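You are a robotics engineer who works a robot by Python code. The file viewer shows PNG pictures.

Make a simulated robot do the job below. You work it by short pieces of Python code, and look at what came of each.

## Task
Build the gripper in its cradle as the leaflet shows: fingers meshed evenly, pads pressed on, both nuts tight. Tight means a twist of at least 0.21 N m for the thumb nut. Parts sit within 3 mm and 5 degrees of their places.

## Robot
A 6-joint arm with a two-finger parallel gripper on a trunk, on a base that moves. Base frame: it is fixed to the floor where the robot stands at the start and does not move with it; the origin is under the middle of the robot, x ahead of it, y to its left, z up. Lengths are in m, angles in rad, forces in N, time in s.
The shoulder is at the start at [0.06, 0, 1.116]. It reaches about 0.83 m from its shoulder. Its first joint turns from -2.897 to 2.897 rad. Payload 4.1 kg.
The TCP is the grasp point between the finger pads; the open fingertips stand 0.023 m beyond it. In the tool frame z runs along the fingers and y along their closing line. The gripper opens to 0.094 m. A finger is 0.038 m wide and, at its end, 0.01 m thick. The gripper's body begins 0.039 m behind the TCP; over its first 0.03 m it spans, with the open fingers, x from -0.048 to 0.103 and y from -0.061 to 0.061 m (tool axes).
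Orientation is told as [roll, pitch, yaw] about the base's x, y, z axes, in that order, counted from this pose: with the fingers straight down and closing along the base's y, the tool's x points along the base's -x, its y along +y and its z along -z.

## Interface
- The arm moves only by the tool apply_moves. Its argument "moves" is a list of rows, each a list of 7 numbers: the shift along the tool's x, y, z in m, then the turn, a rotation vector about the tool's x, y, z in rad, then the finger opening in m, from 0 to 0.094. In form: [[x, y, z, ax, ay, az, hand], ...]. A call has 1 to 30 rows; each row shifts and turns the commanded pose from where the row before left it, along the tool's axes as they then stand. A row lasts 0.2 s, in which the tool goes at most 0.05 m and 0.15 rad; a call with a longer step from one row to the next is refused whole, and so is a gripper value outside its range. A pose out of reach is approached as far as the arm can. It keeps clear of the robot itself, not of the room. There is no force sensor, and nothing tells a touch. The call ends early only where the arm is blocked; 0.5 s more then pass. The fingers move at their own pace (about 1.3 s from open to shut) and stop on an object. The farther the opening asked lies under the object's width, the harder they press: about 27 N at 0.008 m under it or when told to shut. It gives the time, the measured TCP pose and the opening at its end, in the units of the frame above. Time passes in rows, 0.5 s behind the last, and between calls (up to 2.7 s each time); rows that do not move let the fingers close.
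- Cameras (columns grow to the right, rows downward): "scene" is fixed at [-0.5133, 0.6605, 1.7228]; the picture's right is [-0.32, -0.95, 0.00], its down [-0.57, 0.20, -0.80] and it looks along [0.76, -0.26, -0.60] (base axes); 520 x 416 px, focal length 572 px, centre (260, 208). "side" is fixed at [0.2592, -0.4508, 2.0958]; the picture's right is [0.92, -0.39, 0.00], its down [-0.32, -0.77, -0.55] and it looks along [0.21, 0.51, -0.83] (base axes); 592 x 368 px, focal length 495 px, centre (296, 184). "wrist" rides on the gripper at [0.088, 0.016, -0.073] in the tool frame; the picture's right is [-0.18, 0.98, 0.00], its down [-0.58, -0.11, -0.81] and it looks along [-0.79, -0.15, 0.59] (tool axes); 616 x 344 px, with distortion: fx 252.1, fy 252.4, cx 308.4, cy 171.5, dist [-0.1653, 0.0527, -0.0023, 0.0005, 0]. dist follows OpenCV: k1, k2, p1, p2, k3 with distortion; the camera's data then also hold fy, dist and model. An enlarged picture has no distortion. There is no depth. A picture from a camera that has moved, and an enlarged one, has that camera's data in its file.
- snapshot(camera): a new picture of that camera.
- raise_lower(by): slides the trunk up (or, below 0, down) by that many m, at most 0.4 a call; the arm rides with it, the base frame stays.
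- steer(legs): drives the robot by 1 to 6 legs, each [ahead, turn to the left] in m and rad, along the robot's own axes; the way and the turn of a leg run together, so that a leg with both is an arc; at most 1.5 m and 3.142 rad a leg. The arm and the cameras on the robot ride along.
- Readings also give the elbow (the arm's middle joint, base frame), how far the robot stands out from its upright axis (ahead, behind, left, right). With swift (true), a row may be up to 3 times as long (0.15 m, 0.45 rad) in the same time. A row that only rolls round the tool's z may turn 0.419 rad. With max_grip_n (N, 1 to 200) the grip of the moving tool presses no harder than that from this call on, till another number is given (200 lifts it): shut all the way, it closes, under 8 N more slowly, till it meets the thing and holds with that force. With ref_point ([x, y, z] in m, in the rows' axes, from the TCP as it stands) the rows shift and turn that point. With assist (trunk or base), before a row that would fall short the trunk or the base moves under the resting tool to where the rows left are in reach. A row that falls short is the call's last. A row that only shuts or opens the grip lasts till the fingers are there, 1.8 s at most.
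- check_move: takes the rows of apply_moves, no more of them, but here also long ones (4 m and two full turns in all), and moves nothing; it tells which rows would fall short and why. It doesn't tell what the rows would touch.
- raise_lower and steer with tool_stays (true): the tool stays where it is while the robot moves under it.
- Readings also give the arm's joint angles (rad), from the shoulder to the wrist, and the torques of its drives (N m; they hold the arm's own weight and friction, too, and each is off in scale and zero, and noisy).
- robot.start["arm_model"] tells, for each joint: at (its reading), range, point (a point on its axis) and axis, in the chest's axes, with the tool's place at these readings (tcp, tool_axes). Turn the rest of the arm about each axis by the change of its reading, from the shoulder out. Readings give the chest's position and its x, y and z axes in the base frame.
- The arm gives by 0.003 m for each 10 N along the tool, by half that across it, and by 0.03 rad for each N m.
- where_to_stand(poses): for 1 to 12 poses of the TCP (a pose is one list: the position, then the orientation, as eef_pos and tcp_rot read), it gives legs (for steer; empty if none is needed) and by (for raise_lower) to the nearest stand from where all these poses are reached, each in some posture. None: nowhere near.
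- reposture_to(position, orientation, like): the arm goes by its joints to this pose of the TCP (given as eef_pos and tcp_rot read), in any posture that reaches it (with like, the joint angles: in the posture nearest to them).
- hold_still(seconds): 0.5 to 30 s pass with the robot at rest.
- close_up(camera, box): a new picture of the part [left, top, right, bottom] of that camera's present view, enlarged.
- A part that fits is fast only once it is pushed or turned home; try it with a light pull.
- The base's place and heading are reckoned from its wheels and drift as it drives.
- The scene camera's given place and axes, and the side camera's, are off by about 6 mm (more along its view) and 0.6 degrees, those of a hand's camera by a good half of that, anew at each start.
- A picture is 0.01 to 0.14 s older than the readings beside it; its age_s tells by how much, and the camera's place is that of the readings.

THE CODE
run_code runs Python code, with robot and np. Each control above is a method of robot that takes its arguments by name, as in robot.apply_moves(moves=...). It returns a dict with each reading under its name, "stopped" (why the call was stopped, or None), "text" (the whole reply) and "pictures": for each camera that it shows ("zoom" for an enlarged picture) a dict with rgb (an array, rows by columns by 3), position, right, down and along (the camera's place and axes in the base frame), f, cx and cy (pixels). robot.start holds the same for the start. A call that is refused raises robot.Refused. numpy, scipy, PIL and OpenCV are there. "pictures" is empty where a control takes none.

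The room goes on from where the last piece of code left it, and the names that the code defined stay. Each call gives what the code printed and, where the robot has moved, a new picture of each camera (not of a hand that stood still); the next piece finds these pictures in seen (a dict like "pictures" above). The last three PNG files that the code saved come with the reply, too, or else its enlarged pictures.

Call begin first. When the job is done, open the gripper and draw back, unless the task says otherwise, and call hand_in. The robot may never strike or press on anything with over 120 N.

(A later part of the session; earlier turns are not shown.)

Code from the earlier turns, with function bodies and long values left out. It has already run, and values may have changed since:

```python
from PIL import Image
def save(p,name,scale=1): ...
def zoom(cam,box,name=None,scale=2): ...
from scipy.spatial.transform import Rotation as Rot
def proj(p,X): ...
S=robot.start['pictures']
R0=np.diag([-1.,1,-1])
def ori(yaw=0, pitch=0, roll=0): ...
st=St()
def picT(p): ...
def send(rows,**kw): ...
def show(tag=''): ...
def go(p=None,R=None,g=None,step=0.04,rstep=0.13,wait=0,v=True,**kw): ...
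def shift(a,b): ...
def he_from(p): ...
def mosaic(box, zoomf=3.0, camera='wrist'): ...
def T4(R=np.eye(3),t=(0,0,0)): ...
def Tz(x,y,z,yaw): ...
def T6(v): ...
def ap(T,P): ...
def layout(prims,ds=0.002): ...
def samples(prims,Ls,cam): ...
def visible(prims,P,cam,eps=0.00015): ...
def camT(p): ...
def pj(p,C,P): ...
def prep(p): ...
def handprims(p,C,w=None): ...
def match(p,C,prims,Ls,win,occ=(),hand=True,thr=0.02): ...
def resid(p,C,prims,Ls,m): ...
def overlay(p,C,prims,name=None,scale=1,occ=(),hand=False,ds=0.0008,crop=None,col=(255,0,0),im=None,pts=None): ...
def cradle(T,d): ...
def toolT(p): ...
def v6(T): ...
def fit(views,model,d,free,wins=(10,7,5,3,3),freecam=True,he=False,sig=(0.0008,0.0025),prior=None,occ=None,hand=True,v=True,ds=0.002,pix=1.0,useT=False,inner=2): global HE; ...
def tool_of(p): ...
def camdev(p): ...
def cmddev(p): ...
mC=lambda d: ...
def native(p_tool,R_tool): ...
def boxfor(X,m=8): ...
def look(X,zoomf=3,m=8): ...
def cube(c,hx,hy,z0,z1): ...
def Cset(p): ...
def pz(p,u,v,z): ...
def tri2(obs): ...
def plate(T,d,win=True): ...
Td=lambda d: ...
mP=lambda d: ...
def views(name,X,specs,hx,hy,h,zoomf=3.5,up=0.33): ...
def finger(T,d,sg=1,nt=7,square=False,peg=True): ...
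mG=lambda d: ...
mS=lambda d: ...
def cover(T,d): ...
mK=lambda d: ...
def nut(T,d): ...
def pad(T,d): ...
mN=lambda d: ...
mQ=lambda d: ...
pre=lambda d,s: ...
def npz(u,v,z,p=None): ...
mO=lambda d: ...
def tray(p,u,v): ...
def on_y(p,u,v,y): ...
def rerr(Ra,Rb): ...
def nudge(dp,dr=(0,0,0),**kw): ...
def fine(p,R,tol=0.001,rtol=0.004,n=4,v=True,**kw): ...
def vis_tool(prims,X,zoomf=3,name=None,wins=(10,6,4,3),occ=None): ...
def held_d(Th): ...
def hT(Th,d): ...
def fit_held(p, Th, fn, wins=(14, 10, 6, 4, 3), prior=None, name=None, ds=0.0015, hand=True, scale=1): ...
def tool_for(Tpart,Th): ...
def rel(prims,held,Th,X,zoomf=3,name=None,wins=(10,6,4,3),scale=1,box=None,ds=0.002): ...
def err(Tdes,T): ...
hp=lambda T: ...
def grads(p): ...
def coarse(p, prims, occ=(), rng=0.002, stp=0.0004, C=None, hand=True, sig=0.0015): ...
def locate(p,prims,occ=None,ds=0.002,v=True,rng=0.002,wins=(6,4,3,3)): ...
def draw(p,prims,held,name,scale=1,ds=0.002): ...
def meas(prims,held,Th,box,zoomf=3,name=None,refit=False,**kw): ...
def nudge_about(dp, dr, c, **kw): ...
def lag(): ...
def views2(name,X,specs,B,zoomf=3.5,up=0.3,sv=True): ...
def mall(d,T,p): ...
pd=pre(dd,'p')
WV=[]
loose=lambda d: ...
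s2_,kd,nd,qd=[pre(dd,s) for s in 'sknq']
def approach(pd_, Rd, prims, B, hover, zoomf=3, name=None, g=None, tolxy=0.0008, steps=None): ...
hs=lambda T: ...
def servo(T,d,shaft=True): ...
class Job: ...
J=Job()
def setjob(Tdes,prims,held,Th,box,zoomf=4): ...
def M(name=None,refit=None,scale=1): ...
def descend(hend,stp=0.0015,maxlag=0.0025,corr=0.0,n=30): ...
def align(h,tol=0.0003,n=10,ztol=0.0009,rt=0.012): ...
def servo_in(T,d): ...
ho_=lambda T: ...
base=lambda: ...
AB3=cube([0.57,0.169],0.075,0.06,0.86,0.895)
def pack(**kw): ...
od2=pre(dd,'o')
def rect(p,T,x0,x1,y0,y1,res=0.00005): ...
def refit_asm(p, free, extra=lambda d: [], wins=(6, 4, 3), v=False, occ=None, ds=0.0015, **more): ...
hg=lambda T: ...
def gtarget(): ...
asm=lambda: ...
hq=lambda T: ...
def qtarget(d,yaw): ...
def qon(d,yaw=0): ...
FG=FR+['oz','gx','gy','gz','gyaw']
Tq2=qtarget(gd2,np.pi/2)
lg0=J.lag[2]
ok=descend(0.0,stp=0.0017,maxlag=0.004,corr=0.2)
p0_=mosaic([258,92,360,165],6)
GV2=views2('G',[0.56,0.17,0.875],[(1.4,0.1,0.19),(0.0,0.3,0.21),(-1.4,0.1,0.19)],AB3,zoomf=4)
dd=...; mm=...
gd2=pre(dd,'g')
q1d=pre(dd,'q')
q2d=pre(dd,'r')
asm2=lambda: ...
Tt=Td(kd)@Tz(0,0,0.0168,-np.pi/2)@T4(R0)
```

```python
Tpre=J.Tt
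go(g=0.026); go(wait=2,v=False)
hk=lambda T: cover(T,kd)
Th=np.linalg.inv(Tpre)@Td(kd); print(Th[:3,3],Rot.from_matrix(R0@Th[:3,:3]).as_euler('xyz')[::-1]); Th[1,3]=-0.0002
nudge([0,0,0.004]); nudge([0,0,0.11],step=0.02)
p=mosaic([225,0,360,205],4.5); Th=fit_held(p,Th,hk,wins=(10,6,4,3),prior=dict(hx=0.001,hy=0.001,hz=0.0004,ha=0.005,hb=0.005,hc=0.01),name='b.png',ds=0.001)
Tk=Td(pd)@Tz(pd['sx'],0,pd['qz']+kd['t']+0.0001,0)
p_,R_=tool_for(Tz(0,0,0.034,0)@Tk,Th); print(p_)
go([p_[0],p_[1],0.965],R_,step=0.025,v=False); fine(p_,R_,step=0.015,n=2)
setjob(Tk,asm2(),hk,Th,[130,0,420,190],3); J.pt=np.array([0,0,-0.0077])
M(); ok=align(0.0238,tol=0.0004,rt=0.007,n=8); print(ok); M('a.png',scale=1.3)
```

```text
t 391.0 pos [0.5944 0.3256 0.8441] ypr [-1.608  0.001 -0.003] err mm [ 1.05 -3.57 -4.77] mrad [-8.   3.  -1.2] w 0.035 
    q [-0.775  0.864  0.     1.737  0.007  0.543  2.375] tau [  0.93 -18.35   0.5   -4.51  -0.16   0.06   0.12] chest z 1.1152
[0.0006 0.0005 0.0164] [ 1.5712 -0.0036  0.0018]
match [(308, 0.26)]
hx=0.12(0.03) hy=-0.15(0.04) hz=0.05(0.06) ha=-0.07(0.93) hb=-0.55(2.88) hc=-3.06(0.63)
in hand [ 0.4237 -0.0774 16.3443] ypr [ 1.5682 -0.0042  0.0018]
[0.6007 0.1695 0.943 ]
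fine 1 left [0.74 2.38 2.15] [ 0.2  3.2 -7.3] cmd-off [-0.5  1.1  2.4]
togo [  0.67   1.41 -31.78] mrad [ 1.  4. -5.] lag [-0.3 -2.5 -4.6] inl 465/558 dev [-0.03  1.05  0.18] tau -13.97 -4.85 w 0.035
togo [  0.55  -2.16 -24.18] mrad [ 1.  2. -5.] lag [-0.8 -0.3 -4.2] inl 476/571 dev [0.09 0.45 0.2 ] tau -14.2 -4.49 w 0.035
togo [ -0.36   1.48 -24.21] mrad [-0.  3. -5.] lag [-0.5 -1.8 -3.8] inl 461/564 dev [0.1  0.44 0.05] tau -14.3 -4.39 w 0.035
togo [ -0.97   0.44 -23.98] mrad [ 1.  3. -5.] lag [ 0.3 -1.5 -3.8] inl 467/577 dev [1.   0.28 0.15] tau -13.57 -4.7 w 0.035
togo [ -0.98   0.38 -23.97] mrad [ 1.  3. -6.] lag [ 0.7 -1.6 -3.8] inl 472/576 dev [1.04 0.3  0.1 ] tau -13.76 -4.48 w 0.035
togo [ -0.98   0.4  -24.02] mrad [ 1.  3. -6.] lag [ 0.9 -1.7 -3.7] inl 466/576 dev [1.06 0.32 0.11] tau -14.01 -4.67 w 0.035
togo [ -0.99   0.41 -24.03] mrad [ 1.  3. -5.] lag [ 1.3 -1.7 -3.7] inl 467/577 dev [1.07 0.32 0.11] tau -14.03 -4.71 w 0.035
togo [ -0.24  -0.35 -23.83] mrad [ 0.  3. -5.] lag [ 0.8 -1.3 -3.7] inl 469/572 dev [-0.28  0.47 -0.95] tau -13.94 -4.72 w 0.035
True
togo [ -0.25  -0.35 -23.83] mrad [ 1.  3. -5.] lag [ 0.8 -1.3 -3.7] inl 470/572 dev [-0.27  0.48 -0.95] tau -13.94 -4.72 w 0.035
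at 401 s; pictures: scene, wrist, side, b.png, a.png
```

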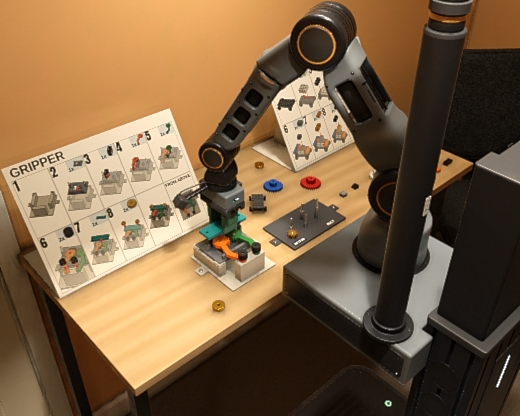

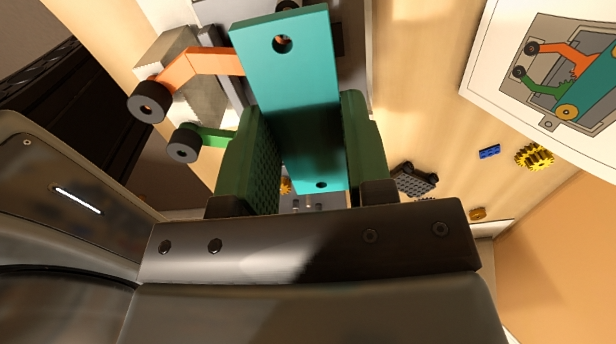

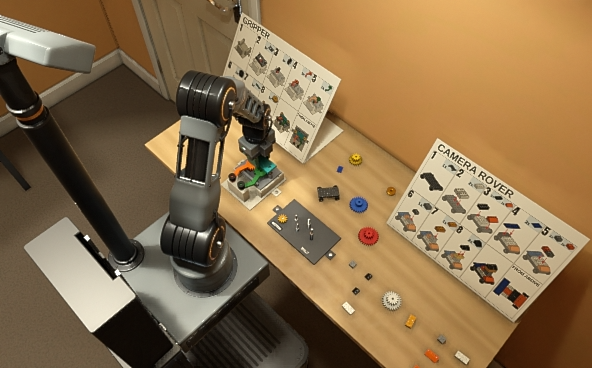

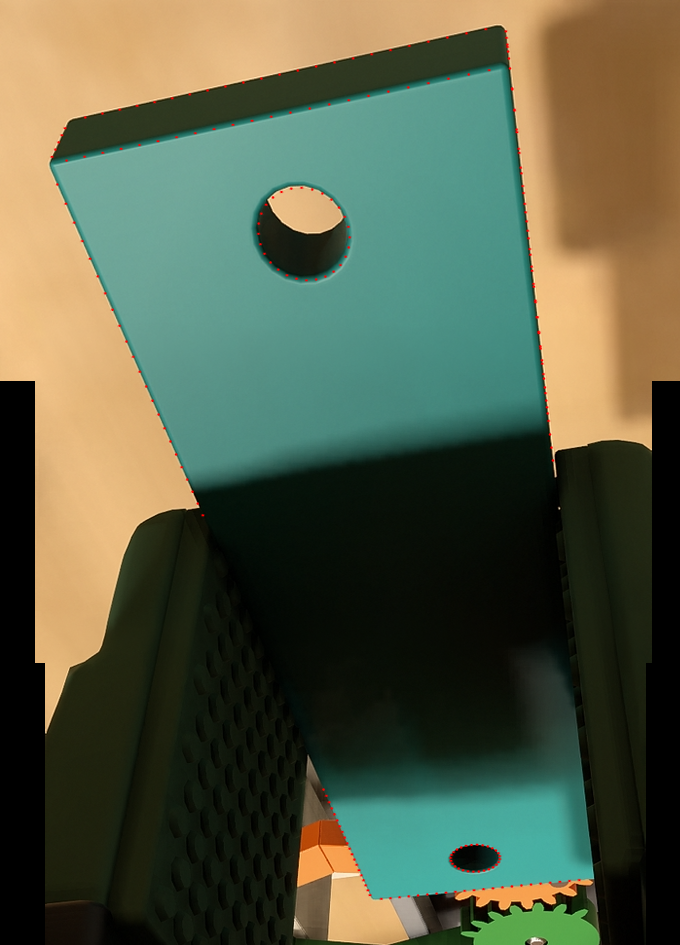

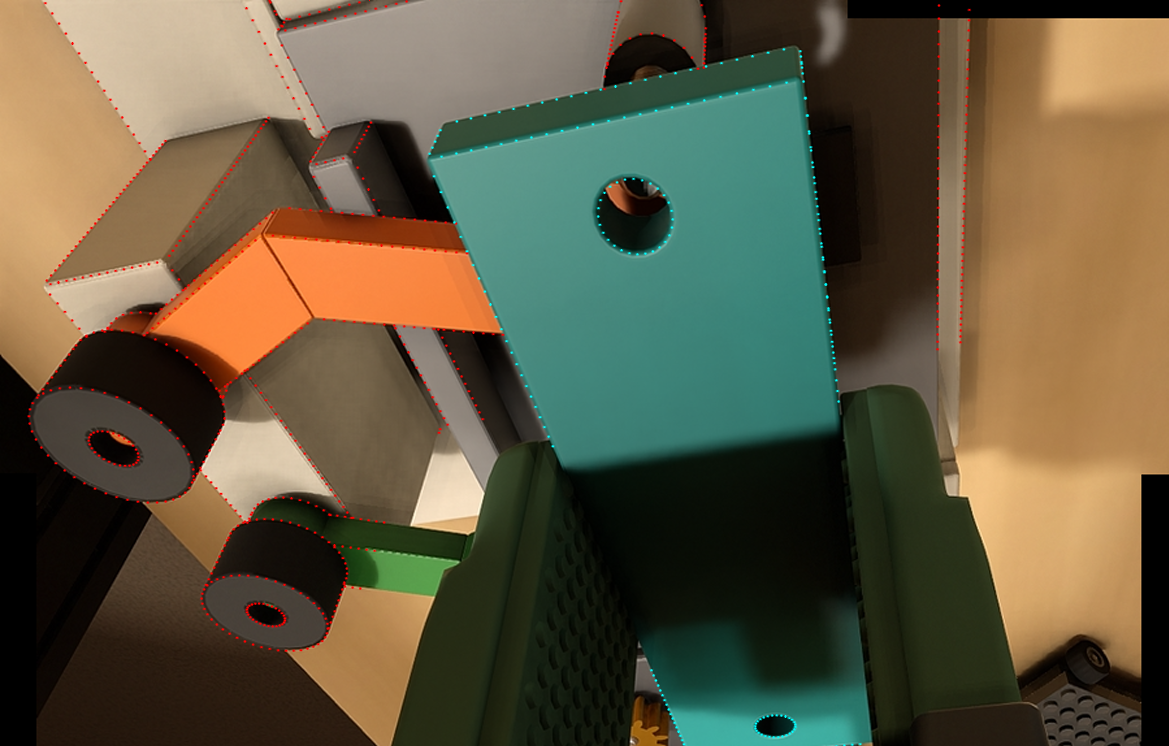

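```python
ok=descend(0.017,stp=0.0017,maxlag=0.002,corr=0.2); print(ok)
if ok: ok=descend(0.0,stp=0.003,maxlag=0.0028,corr=0.3); print(ok)
M('a.png',refit=dict(hx=0.001,hy=0.001,hz=0.001,ha=0.02,hb=0.01),scale=1.3)
```

```text
togo [  0.38   0.95 -22.09] mrad [ 1.  4. -5.] lag [ 0.2 -2.6 -3.8] inl 462/566 dev [0.2  0.94 0.65] tau -13.4 -4.36 w 0.035
togo [ -0.32   0.13 -20.72] mrad [ 1.  3. -5.] lag [ 0.9 -1.9 -3.4] inl 468/584 dev [ 0.22  0.65 -0.1 ] tau -13.7 -4.82 w 0.035
togo [  0.26   0.66 -18.57] mrad [ 0.  3. -5.] lag [ 0.3 -2.5 -3.9] inl 467/582 dev [-0.62  0.23 -0.01] tau -13.83 -4.52 w 0.035
togo [  0.4    0.8  -18.58] mrad [ 1.  3. -5.] lag [ 0.1 -2.7 -2.2] inl 453/582 dev [-0.62  0.22 -0.02] tau -13.82 -4.65 w 0.035
togo [  0.32   0.65 -16.4 ] mrad [ 1.  3. -5.] lag [ 0.2 -2.7 -2.7] inl 465/578 dev [-0.14  0.1  -0.47] tau -13.95 -4.59 w 0.035
True
togo [  0.5    0.03 -13.16] mrad [ 2.  3. -3.] lag [-0.1 -2.3 -2.9] inl 453/583 dev [-0.38  0.33 -0.25] tau -13.5 -4.58 w 0.035
togo [  0.48   0.22 -10.28] mrad [ 1.  3. -4.] lag [-0.2 -2.5 -2.8] inl 487/623 dev [-0.37  0.16  0.4 ] tau -13.77 -4.58 w 0.035
togo [ 0.46  0.13 -7.39] mrad [ 0.  3. -4.] lag [-0.4 -2.5 -2.7] inl 465/617 dev [ 0.31  1.01 -0.16] tau -13.95 -4.8 w 0.035
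togo [ 0.25 -0.15 -3.97] mrad [ 1.  3. -5.] lag [-0.3 -2.3 -3.1] inl 461/616 dev [-0.08 -0.05 -0.23] tau -14.41 -4.57 w 0.035
togo [ 0.4  -0.34 -0.26] mrad [-2.  2. -5.] lag [-0.5 -2.1 -3.8] inl 462/598 dev [-0.4   0.91 -0.04] tau -13.28 -3.76 w 0.035
True
match [(265, 0.25)]
hx=0.02(0.05) hy=0.10(0.06) hz=0.04(0.13) ha=2.99(2.07) hb=-0.10(5.00) hc=0.07(1.12)
in hand [ 0.5261 -0.0531 16.3031] ypr [ 1.5682 -0.0043  0.0047]
togo [ 0.38 -0.47 -0.3 ] mrad [-5.  3. -5.] lag [-0.5 -2.1 -3.8] inl 462/598 dev [-0.4   0.91 -0.04] tau -13.28 -3.76 w 0.035
at 406 s; pictures: scene, wrist, side, a.png
```

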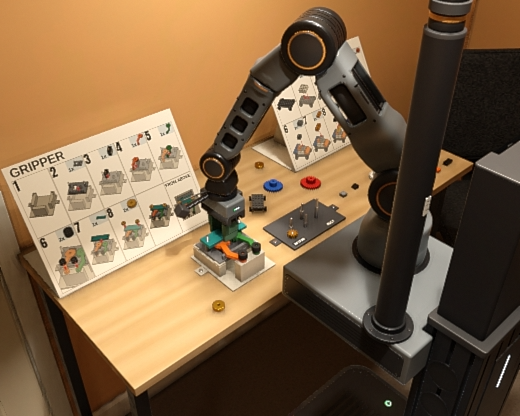

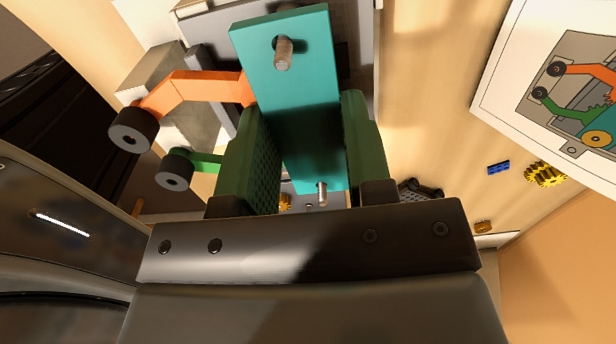

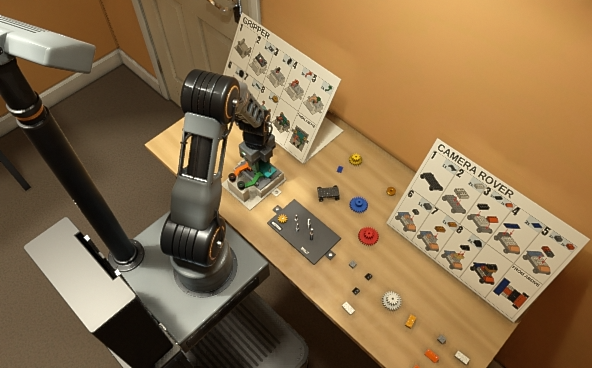

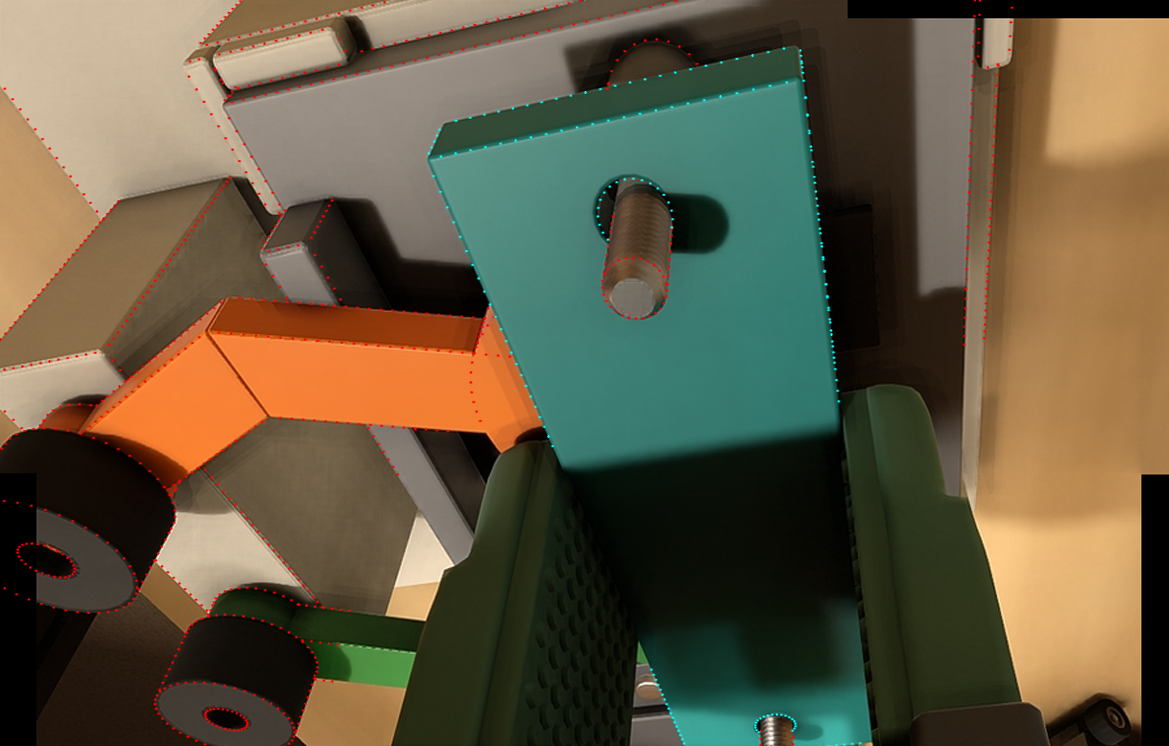

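```python
nudge([0,0,-0.002]); M(); nudge([0,0,0.0015]); go(g=0.045,wait=2); nudge([0,0,0.05],step=0.012); go(st.p+[0,0,0.02],g=0.094,v=False)
AB4=cube([0.57,0.169],0.075,0.06,0.86,0.907)
HV=views2('H',[0.57,0.17,0.885],[(-1.4,0.1,0.19),(0.0,0.3,0.21),(1.4,0.1,0.19)],AB4,zoomf=4)
v=v6(Tk); kd2=dict(kd,x=v[0]-0.0004,y=v[1]+0.0004,z=v[2]+0.0002,yaw=v[5]+0.004)
def refit_all(pl,free,extra=lambda d:[],**more):
    dd,mm=refit_asm(pl,free,extra=lambda d:mG(pre(d,'g'))+qon(pre(d,'g'))+qon(pre(d,'o'))+mK(pre(d,'k'))+extra(d),ds=0.001,g=gd2,k=kd2,wins=(8,6,4,3),**more)
    gd2.update(pre(dd,'g')); kd2.update(pre(dd,'k'))
    print('green',np.round(v6(np.linalg.inv(Td(pd))@Td(gd2))*1e3,2),'cover',np.round(v6(np.linalg.inv(Td(pd))@Td(kd2))*1e3,2))
    return dd,mm
FK=FG+['kx','ky','kz','kyaw']
dd,mm=refit_all(HV,FK)
for i in range(2): overlay(HV[i],HV[i]['C'],mm(dd),'abc'[i]+'.png',hand=True,ds=0.003,scale=1.2)
```

```text
togo [ 0.41 -0.44 -0.24] mrad [-5.  3. -5.] lag [-0.6 -2.1 -1.9] inl 464/599 dev [-0.42  0.95 -0.04] tau -11.31 -3.57 w 0.035
 t 408.1 pos [0.6002 0.1678 0.9077] ypr [-1.565 -0.001  0.001] err mm [-0.61 -4.08 -4.81] mrad [-6.6 -1.2  0.5] w 0.0449 
    q [-0.463  0.531  0.     2.128  0.002  0.483  2.025] tau [  0.7  -14.27   0.39  -4.36  -0.11   0.04   0.08] chest z 1.1161
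H 0 [0.5721 0.1868 0.9676] (720, 1214, 3)
H 1 [0.5639 0.1772 0.9879] (809, 906, 3)
H 2 [0.5624 0.1549 0.9676] (789, 1180, 3)
plate in cradle [-0.47  0.59 -0.28] orange on plate [-5.12 20.5  20.46  5.32]
green [ -5.73 -19.92  20.55   0.     0.    -8.05] cover [ 7.1  -0.4  29.21  0.    0.    5.39]
at 417 s; pictures: scene, wrist, side, a.png, b.png
```

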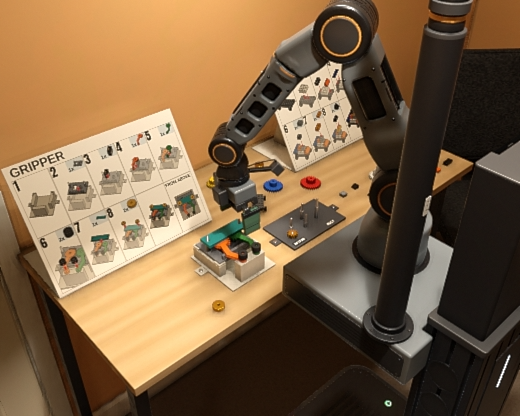

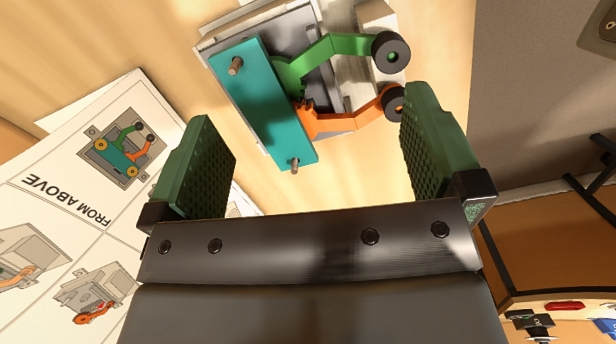

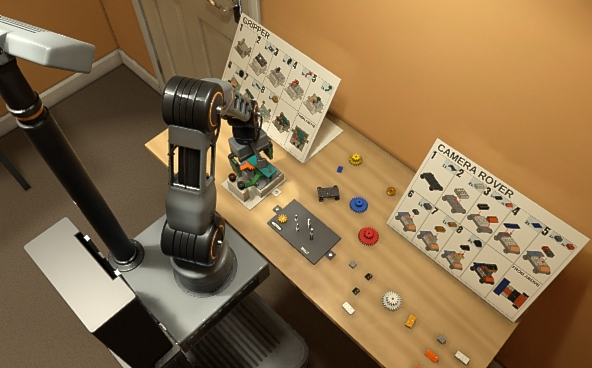

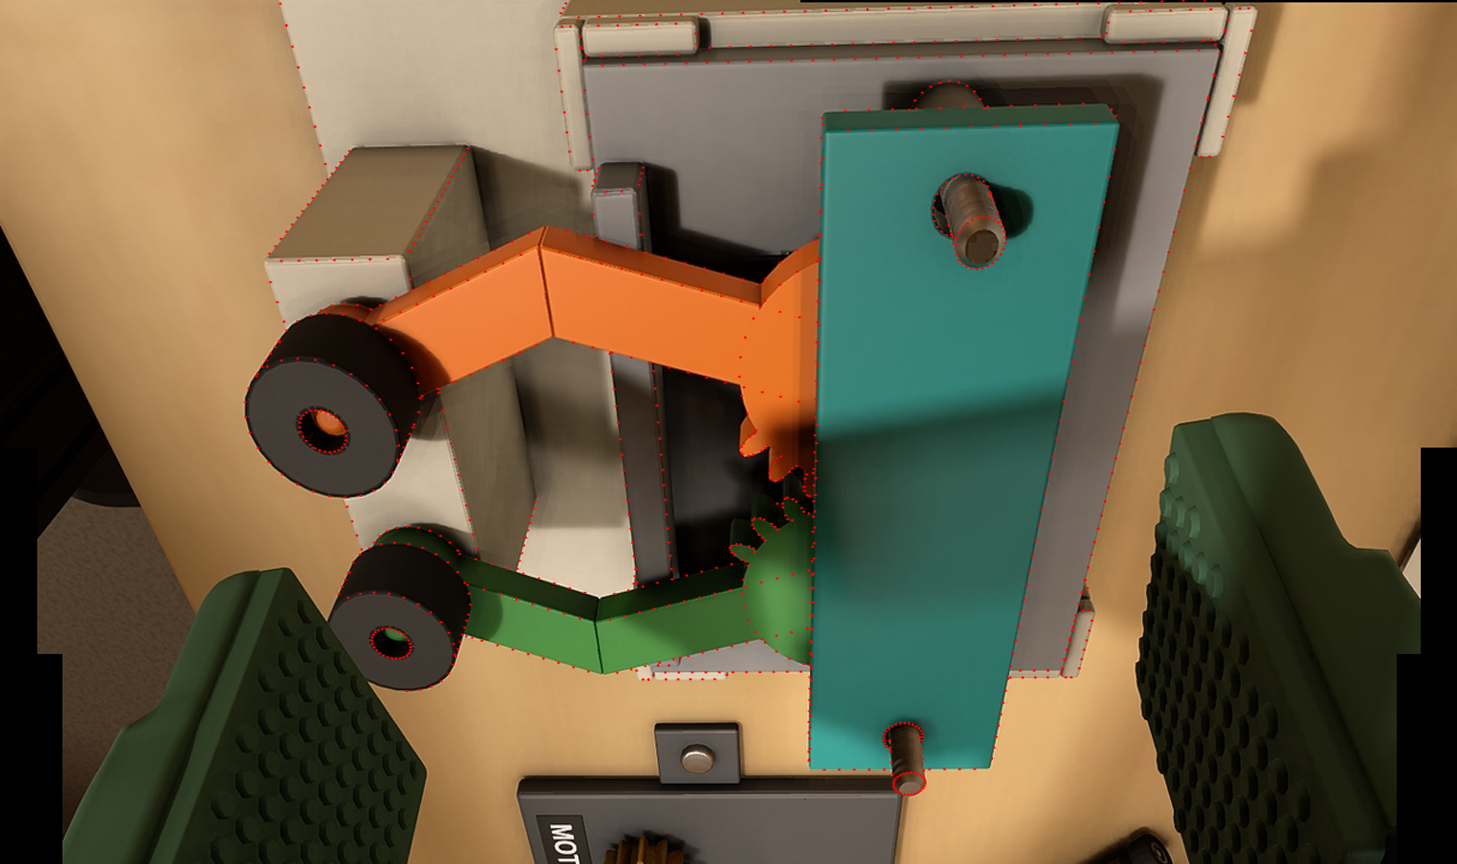

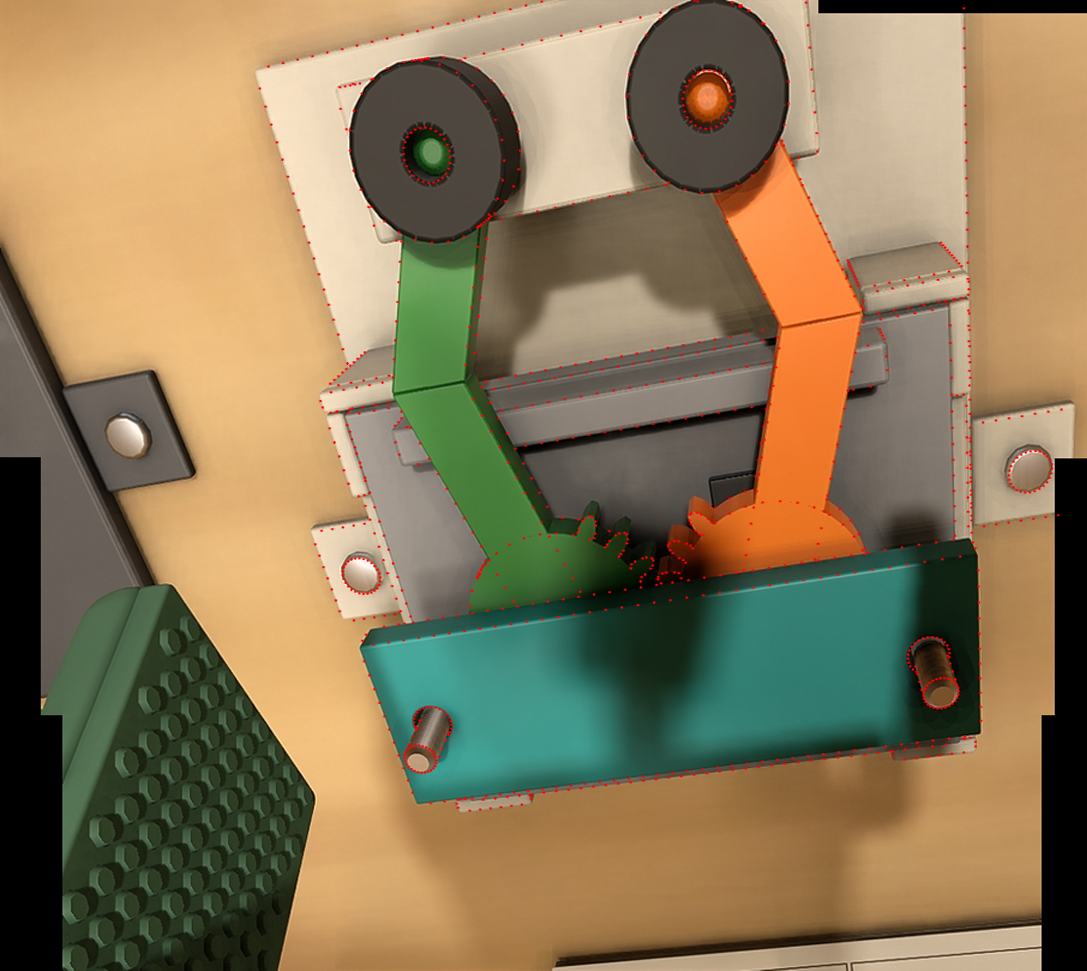

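```python
asm3=lambda: asm()+qon(od2)+qon(gd2)+mK(kd2)
nd.update(R=0.0136,t=0.0098,z=0.8334,hr=0.0035)
yw=nd['yaw']+np.pi/12; yw=yw+np.round((-np.pi/2-yw)/(np.pi/6))*np.pi/6; print(yw)
Tt=Tz(nd['x'],nd['y'],nd['z']+0.0125,yw)@T4(R0)
go([0.53,0.27,0.98],ori(0),v=False); go(Tt[:3,3]+[0,0,0.11],Tt[:3,:3],g=0.044,v=False)
fine(Tt[:3,3]+[0,0,0.025],Tt[:3,:3],step=0.02,n=1)
setjob(Tt,asm3()+mN(nd),lambda T:[],np.eye(4),[250,50,540,215],3)
M(); align(0.016,tol=0.001,ztol=0.002); descend(0.001,stp=0.006,maxlag=0.003,corr=0.5); align(0,tol=0.0005,ztol=0.0008,n=5); M('a.png')
p=mosaic([258,92,360,165],6); save(p,'b.png',1.6)
zoom('scene',[190,265,245,320],'c.png')
```

```text
-1.5900630111919551
fine 0 left [-0.84 -0.18 -0.1 ] [3.  0.9 3.9] cmd-off [1.1 1.6 4.5]
togo [ -0.69  -0.42 -23.39] mrad [ 3. -2.  5.] lag [-0.4 -1.2 -6.1] inl 186/293 dev [ 0.84 -0.18 -1.4 ] tau -14.42 -3.41 w 0.0434
togo [  0.06   0.57 -16.34] mrad [3. 0. 5.] lag [-0.4 -1.7 -5.8] inl 127/225 dev [ 0.81  0.47 -0.51] tau -14.8 -3.01 w 0.0434
togo [ -1.01   0.04 -10.7 ] mrad [5. 0. 4.] lag [ 0.6 -1.5 -5.4] inl 120/216 dev [0.66 0.84 0.01] tau -14.93 -3.62 w 0.0434
togo [-0.59  0.14 -5.95] mrad [3. 0. 4.] lag [ 0.7 -1.6 -4.2] inl 121/210 dev [ 0.13 -0.5   0.37] tau -14.08 -3.21 w 0.0434
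togo [-0.11  0.39 -0.04] mrad [ 4. -1.  4.] lag [ 0.5 -1.9 -4.8] inl 125/203 dev [ 0.66 -0.06 -0.04] tau -15.24 -3.17 w 0.0434
togo [-0.11  0.38 -0.05] mrad [ 4. -1.  4.] lag [ 0.5 -1.9 -4.8] inl 122/203 dev [ 0.66 -0.05 -0.03] tau -15.24 -3.17 w 0.0434
at 427 s; pictures: scene, wrist, side, a.png, b.png, c.png
```

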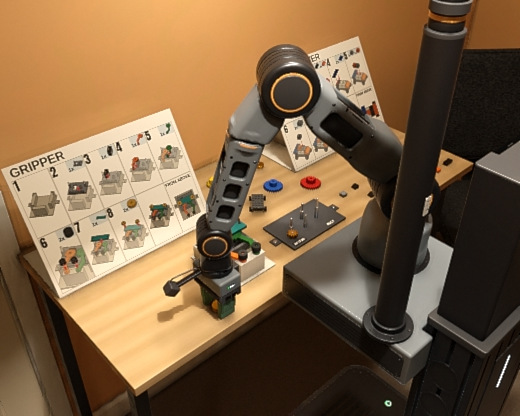

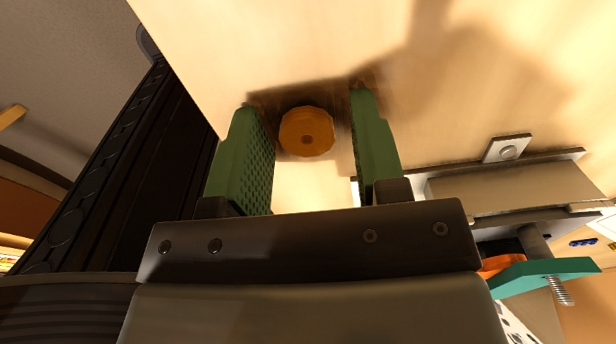

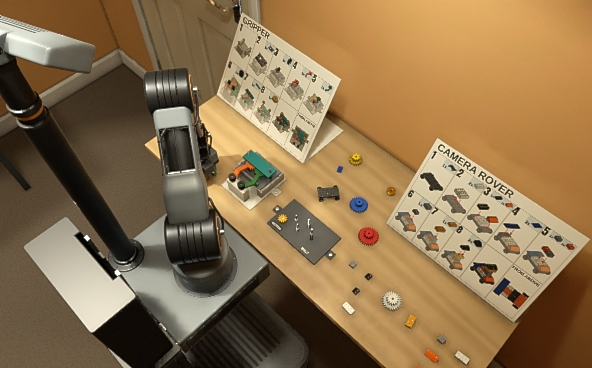

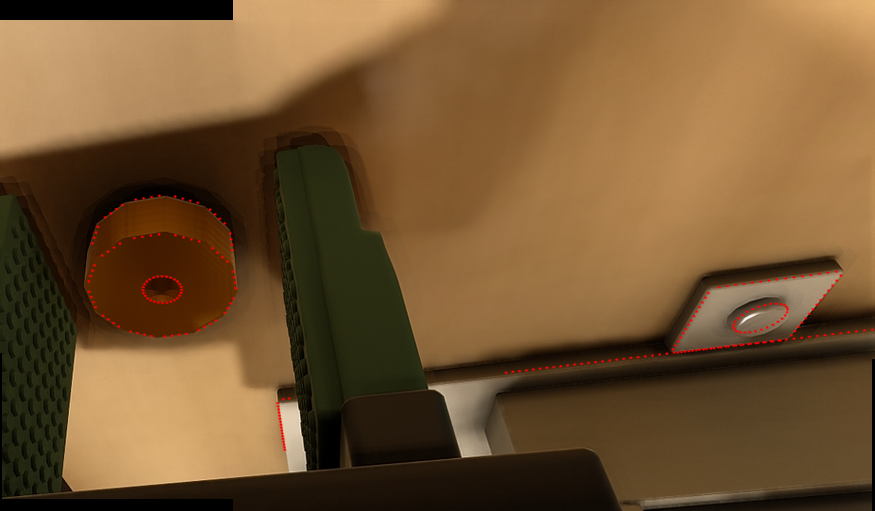

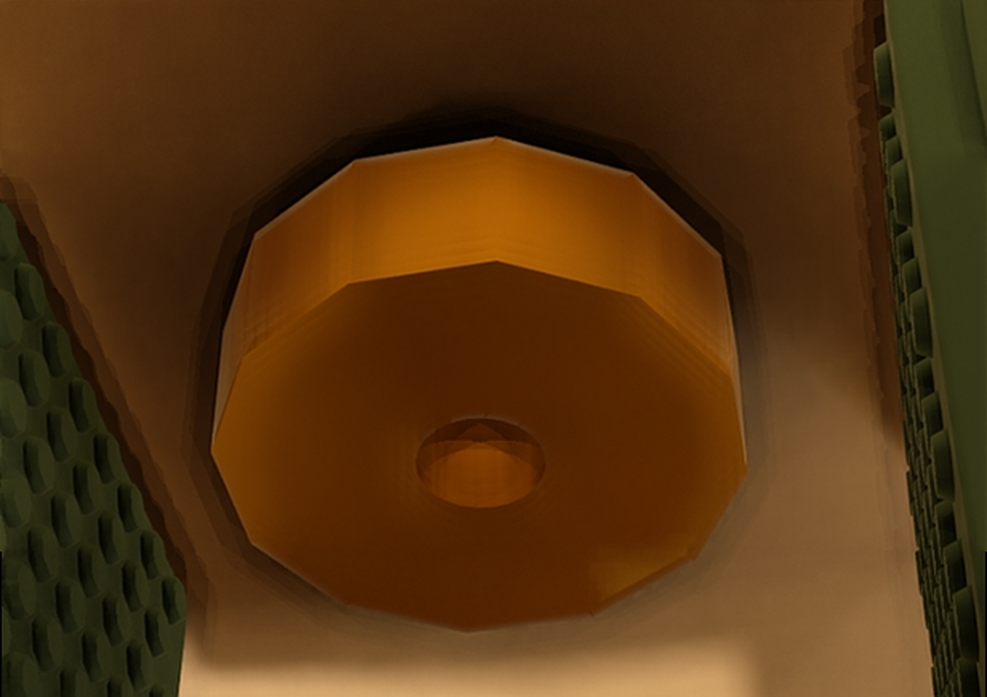

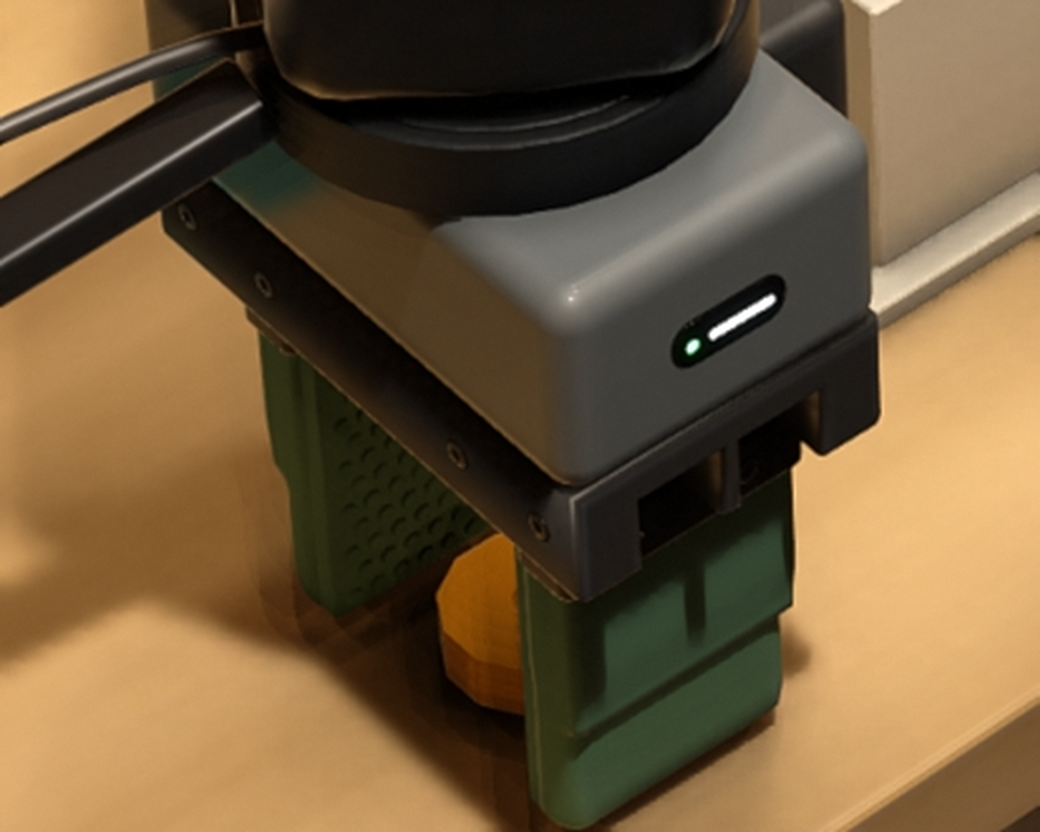

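```python
pw=mosaic([255,90,616,330],3); locate(pw,asm3(),rng=0.0025)
p['C']=pw['C']
ndf=fit([p]+WV,mN,nd,['x','y','z','R','t','yaw'],freecam=False,wins=(12,8,5,4,3),ds=0.0008)
Tpre=tool_of(pw); print(ap(np.linalg.inv(Tpre),[ndf['x'],ndf['y'],ndf['z']]))
nd=ndf
go(g=0.016); go(wait=2,v=False)
hn=lambda T: nut(T,nd)
Th=np.linalg.inv(Tpre)@Td(nd); print(Th[:3,3],Rot.from_matrix(R0@Th[:3,:3]).as_euler('xyz')[::-1]); Th[1,3]=-0.0002
nudge([0,0,0.004]); nudge([0.01,0,0.12],step=0.02)
HN=dict(hx=0.001,hy=0.001,hz=0.0003,ha=0.004,hb=0.004,hc=0.05)
p=mosaic([258,92,360,165],6); Th=fit_held(p,Th,hn,wins=(10,6,4,3),prior=HN,name='a.png',ds=0.0007,scale=1.5,hand=False); show()
sp=proj(picT(S['scene']),st.p-[0,0,0.037])[0]; print(sp)
zoom('scene',[sp[0]-30,sp[1]-28,sp[0]+30,sp[1]+20],'c.png')
```

```text
loc: vis 233 inl 129 med 0.5 dev [ 0.51 -0.   -0.36] [0.2 2.7 1.2]
match [(190, 0.52), (190, 0.75), (0, 0), (0, 0), (17, 0.03)]
x=475.77(0.03) y=289.96(0.09) z=832.87(0.09) R=13.94(0.03) t=9.04(0.07) yaw=250.12(9.06)
[ 0.0003 -0.0003  0.0128]
 t 427.6 pos [0.4757 0.2902 0.8464] ypr [-1.594  0.003  0.006] err mm [-0.08 -1.42 -4.37] mrad [-4.7 -1.7 -6.7] w 0.0259 
    q [-0.937  0.686  0.     2.159 -0.012  0.291  2.541] tau [  0.9  -14.79   0.43  -3.37  -0.05   0.04   0.05] chest z 1.1167
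[ 0.0003 -0.0003  0.0128] [ 1.8435 -0.0034  0.0042]
match [(187, 0.31)]
hx=0.09(0.07) hy=-0.12(0.11) hz=0.04(0.13) ha=-3.81(2.54) hb=2.65(2.97) hc=4.29(9.83)
in hand [ 0.1889 -0.0843 12.7177] ypr [ 1.8478 -0.0008  0.0004]
 t 430.6 pos [0.4879 0.289  0.9709] ypr [-1.593  0.003  0.004] err mm [ 2.16 -2.58 -3.87] mrad [-4.7  0.3 -5.7] w 0.0259 
    q [-0.911  0.337  0.     2.171 -0.005  0.627  2.508] tau [ -0.06 -12.08   0.82  -5.67  -0.21   0.1    0.12] chest z 1.1167
[218.4026 261.7289]
at 431 s; pictures: scene, wrist, side, a.png, c.png
```

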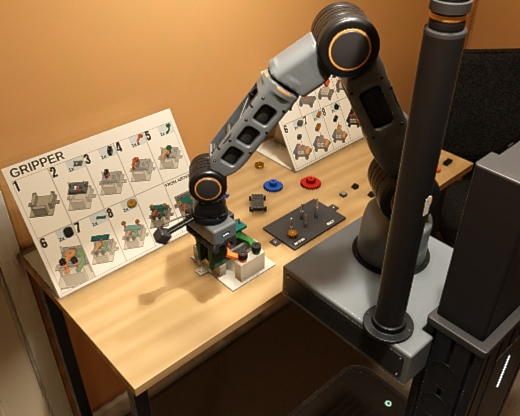

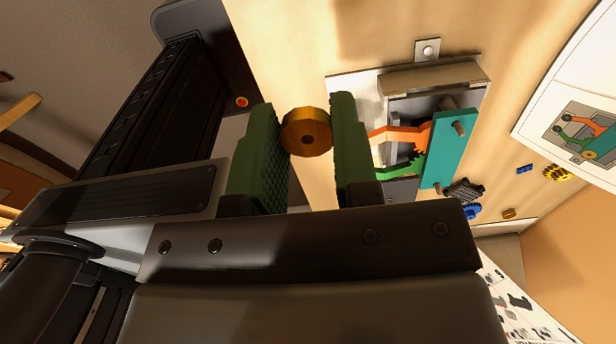

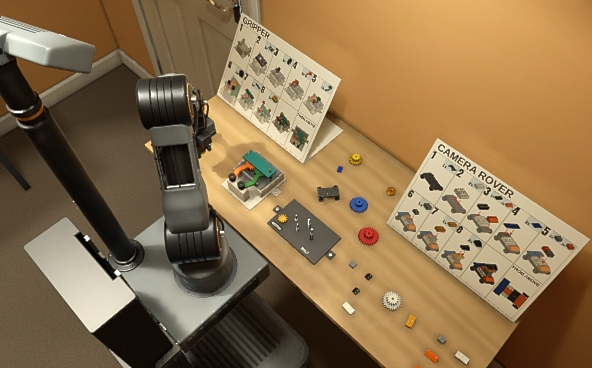

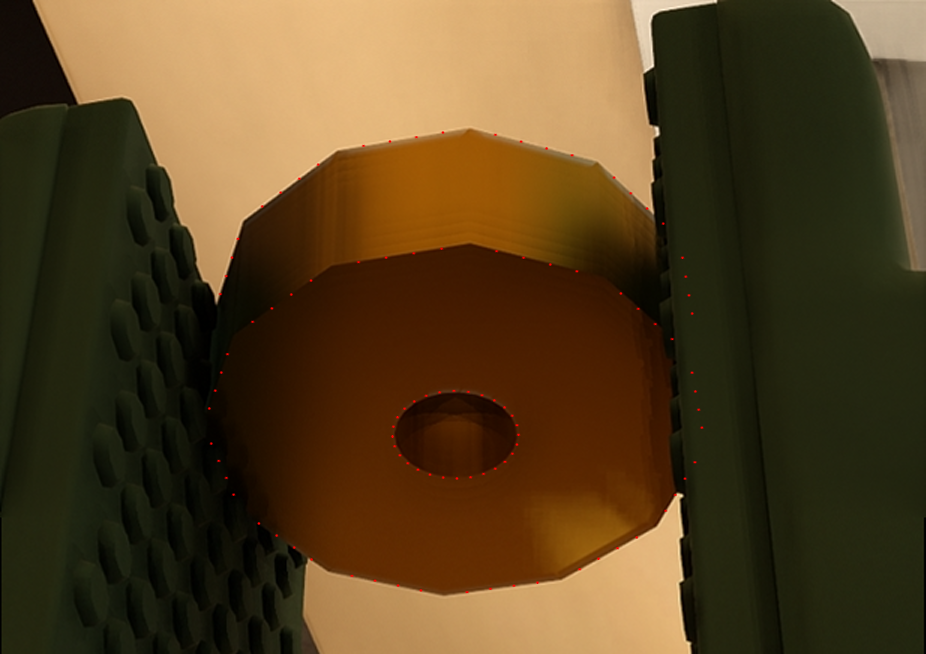

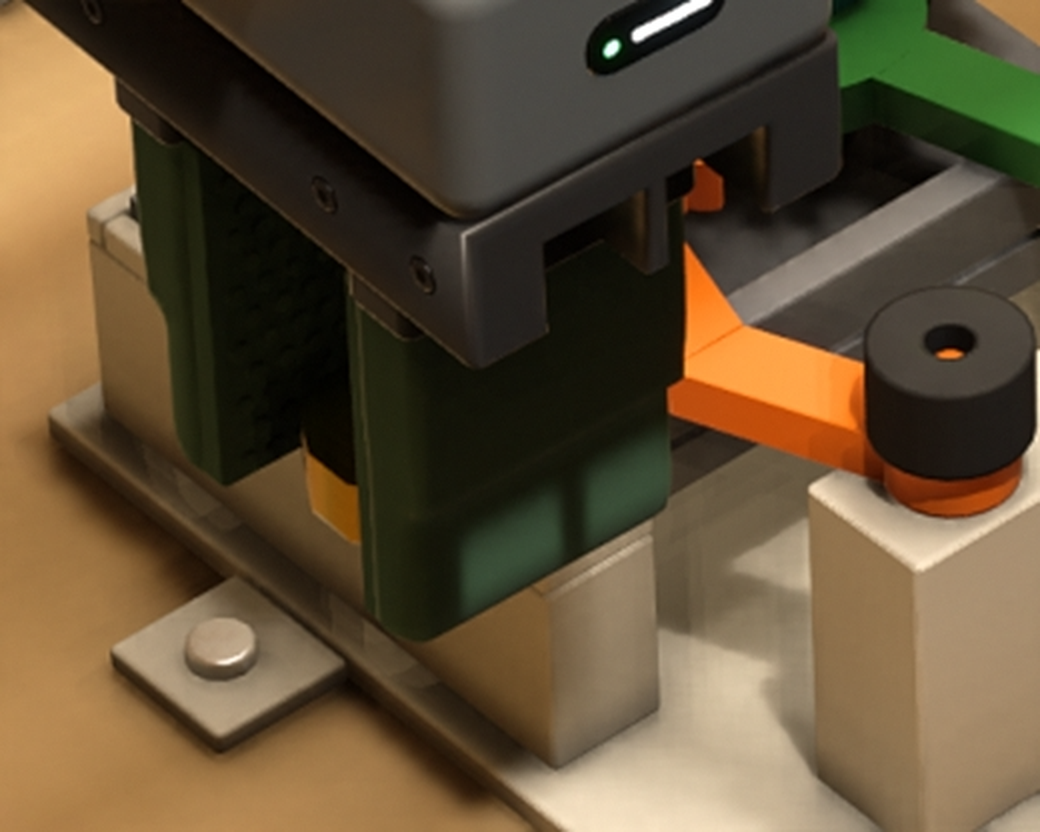

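```python
def spin(da,dz=0.0,g=None,rstep=0.35,**kw):
    # turn about the upright (left positive), rising by dz
    g=st.g if g is None else g
    n=int(max(1,np.ceil(abs(da)/rstep)))
    if dz!=0 and abs(da/n)>0.149: n=int(np.ceil(abs(da)/0.149))
    return send([[0,0,-dz/n,0,0,-da/n,g]]*n,**kw)
NH=0.013
def stud(s): return Td(pd)@Tz(pd['sx'],s*pd['sy'],0.0292+NH,0)
go([0.595,0.217,0.975],ori(-np.pi/2),step=0.03,v=False); show()
Y0=3.25
spin(Y0+np.pi/2); show()
def ntarget(s,Th,yaw):
    a=Rot.from_matrix(R0@Th[:3,:3]).as_euler('xyz')[2]
    return Tz(*stud(s)[:3,3],yaw+a)
Tn=ntarget(1,Th,Y0)
p_,R_=tool_for(Tz(0,0,0.024,0)@Tn,Th); print(p_)
fine(p_,R_,step=0.015,n=2)
setjob(Tn,asm3(),hn,Th,[60,0,400,210],3); J.pt=np.array([0,0,-NH])
M(); ok=align(0.0165,tol=0.0003,rt=0.008,n=10); print(ok); M('a.png',scale=1.3)
```

```text
t 432.1 pos [0.596  0.2142 0.9705] ypr [-1.574 -0.003 -0.001] err mm [ 1.01 -2.8  -4.5 ] mrad [-3.   1.  -3.2] w 0.0258 
    q [-0.571  0.412  0.     2.053  0.     0.681  2.147] tau [  0.3  -14.04   0.1   -5.37  -0.18  -0.03   0.14] chest z 1.1167
 t 435.3 pos [0.5958 0.2157 0.9712] ypr [-3.037 -0.006  0.001] err mm [ 0.79 -1.29 -3.8 ] mrad [-1.6  5.9 -3.8] w 0.0258 
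    q [-0.574  0.414  0.     2.049  0.002  0.684 -2.674] tau [  0.71 -13.71   0.38  -5.65  -0.02  -0.05   0.06] chest z 1.1167
[0.6004 0.2169 0.9424]
fine 1 left [ 0.36  0.62 -1.11] [ 0.7  8.7 -0.2] cmd-off [-0.3  1.1  3.8]
togo [  0.57  -0.52 -23.83] mrad [ 1.  8. -0.] lag [-0.5 -0.5 -4. ] inl 371/430 dev [-0.15  1.06 -0.4 ] tau -14.59 -5.0 w 0.0258
togo [  0.25   0.96 -16.3 ] mrad [ 3. -5. -1.] lag [-0.5 -1.4 -4.2] inl 363/393 dev [ 0.48  0.44 -0.38] tau -14.8 -4.78 w 0.0258
togo [ -0.33   0.17 -16.27] mrad [ 3. -5. -1.] lag [-0.2 -1.6 -4.4] inl 366/397 dev [-0.36 -0.46 -0.79] tau -14.18 -5.22 w 0.0258
togo [ -0.31   0.03 -16.17] mrad [ 3. -5. -1.] lag [ 0.2 -1.5 -4.6] inl 376/406 dev [-0.41 -0.35 -0.89] tau -14.96 -4.87 w 0.0258
togo [ -0.34   0.07 -16.18] mrad [ 3. -5. -1.] lag [ 0.  -1.6 -4.8] inl 375/404 dev [-0.36 -0.35 -0.83] tau -14.74 -4.87 w 0.0258
togo [ -1.     0.66 -16.87] mrad [ 3. -5. -1.] lag [ 1.  -2.2 -4.3] inl 362/392 dev [ 0.68  0.06 -1.25] tau -14.77 -5.4 w 0.0258
togo [ -1.11   0.66 -16.98] mrad [ 3. -5. -1.] lag [ 0.9 -2.1 -4.3] inl 363/391 dev [ 0.7  -0.02 -1.23] tau -15.01 -5.38 w 0.0258
togo [ -1.08   0.59 -15.74] mrad [ 3. -5. -1.] lag [ 1.5 -2.4 -5.2] inl 359/391 dev [-0.02 -0.37 -0.38] tau -14.6 -5.16 w 0.0258
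togo [ -0.18  -0.35 -16.49] mrad [ 3. -4. -1.] lag [ 0.9 -1.6 -4.6] inl 369/413 dev [0.57 0.49 0.75] tau -14.84 -5.01 w 0.0258
togo [ -0.24  -0.26 -16.42] mrad [ 2. -5. -1.] lag [ 0.8 -1.9 -4.8] inl 372/414 dev [0.62 0.45 0.82] tau -14.18 -5.29 w 0.0258
True
togo [ -0.25  -0.26 -16.42] mrad [ 2. -5. -1.] lag [ 0.8 -1.9 -4.8] inl 371/414 dev [0.62 0.45 0.82] tau -14.18 -5.29 w 0.0258
at 441 s; pictures: scene, wrist, side, a.png
```

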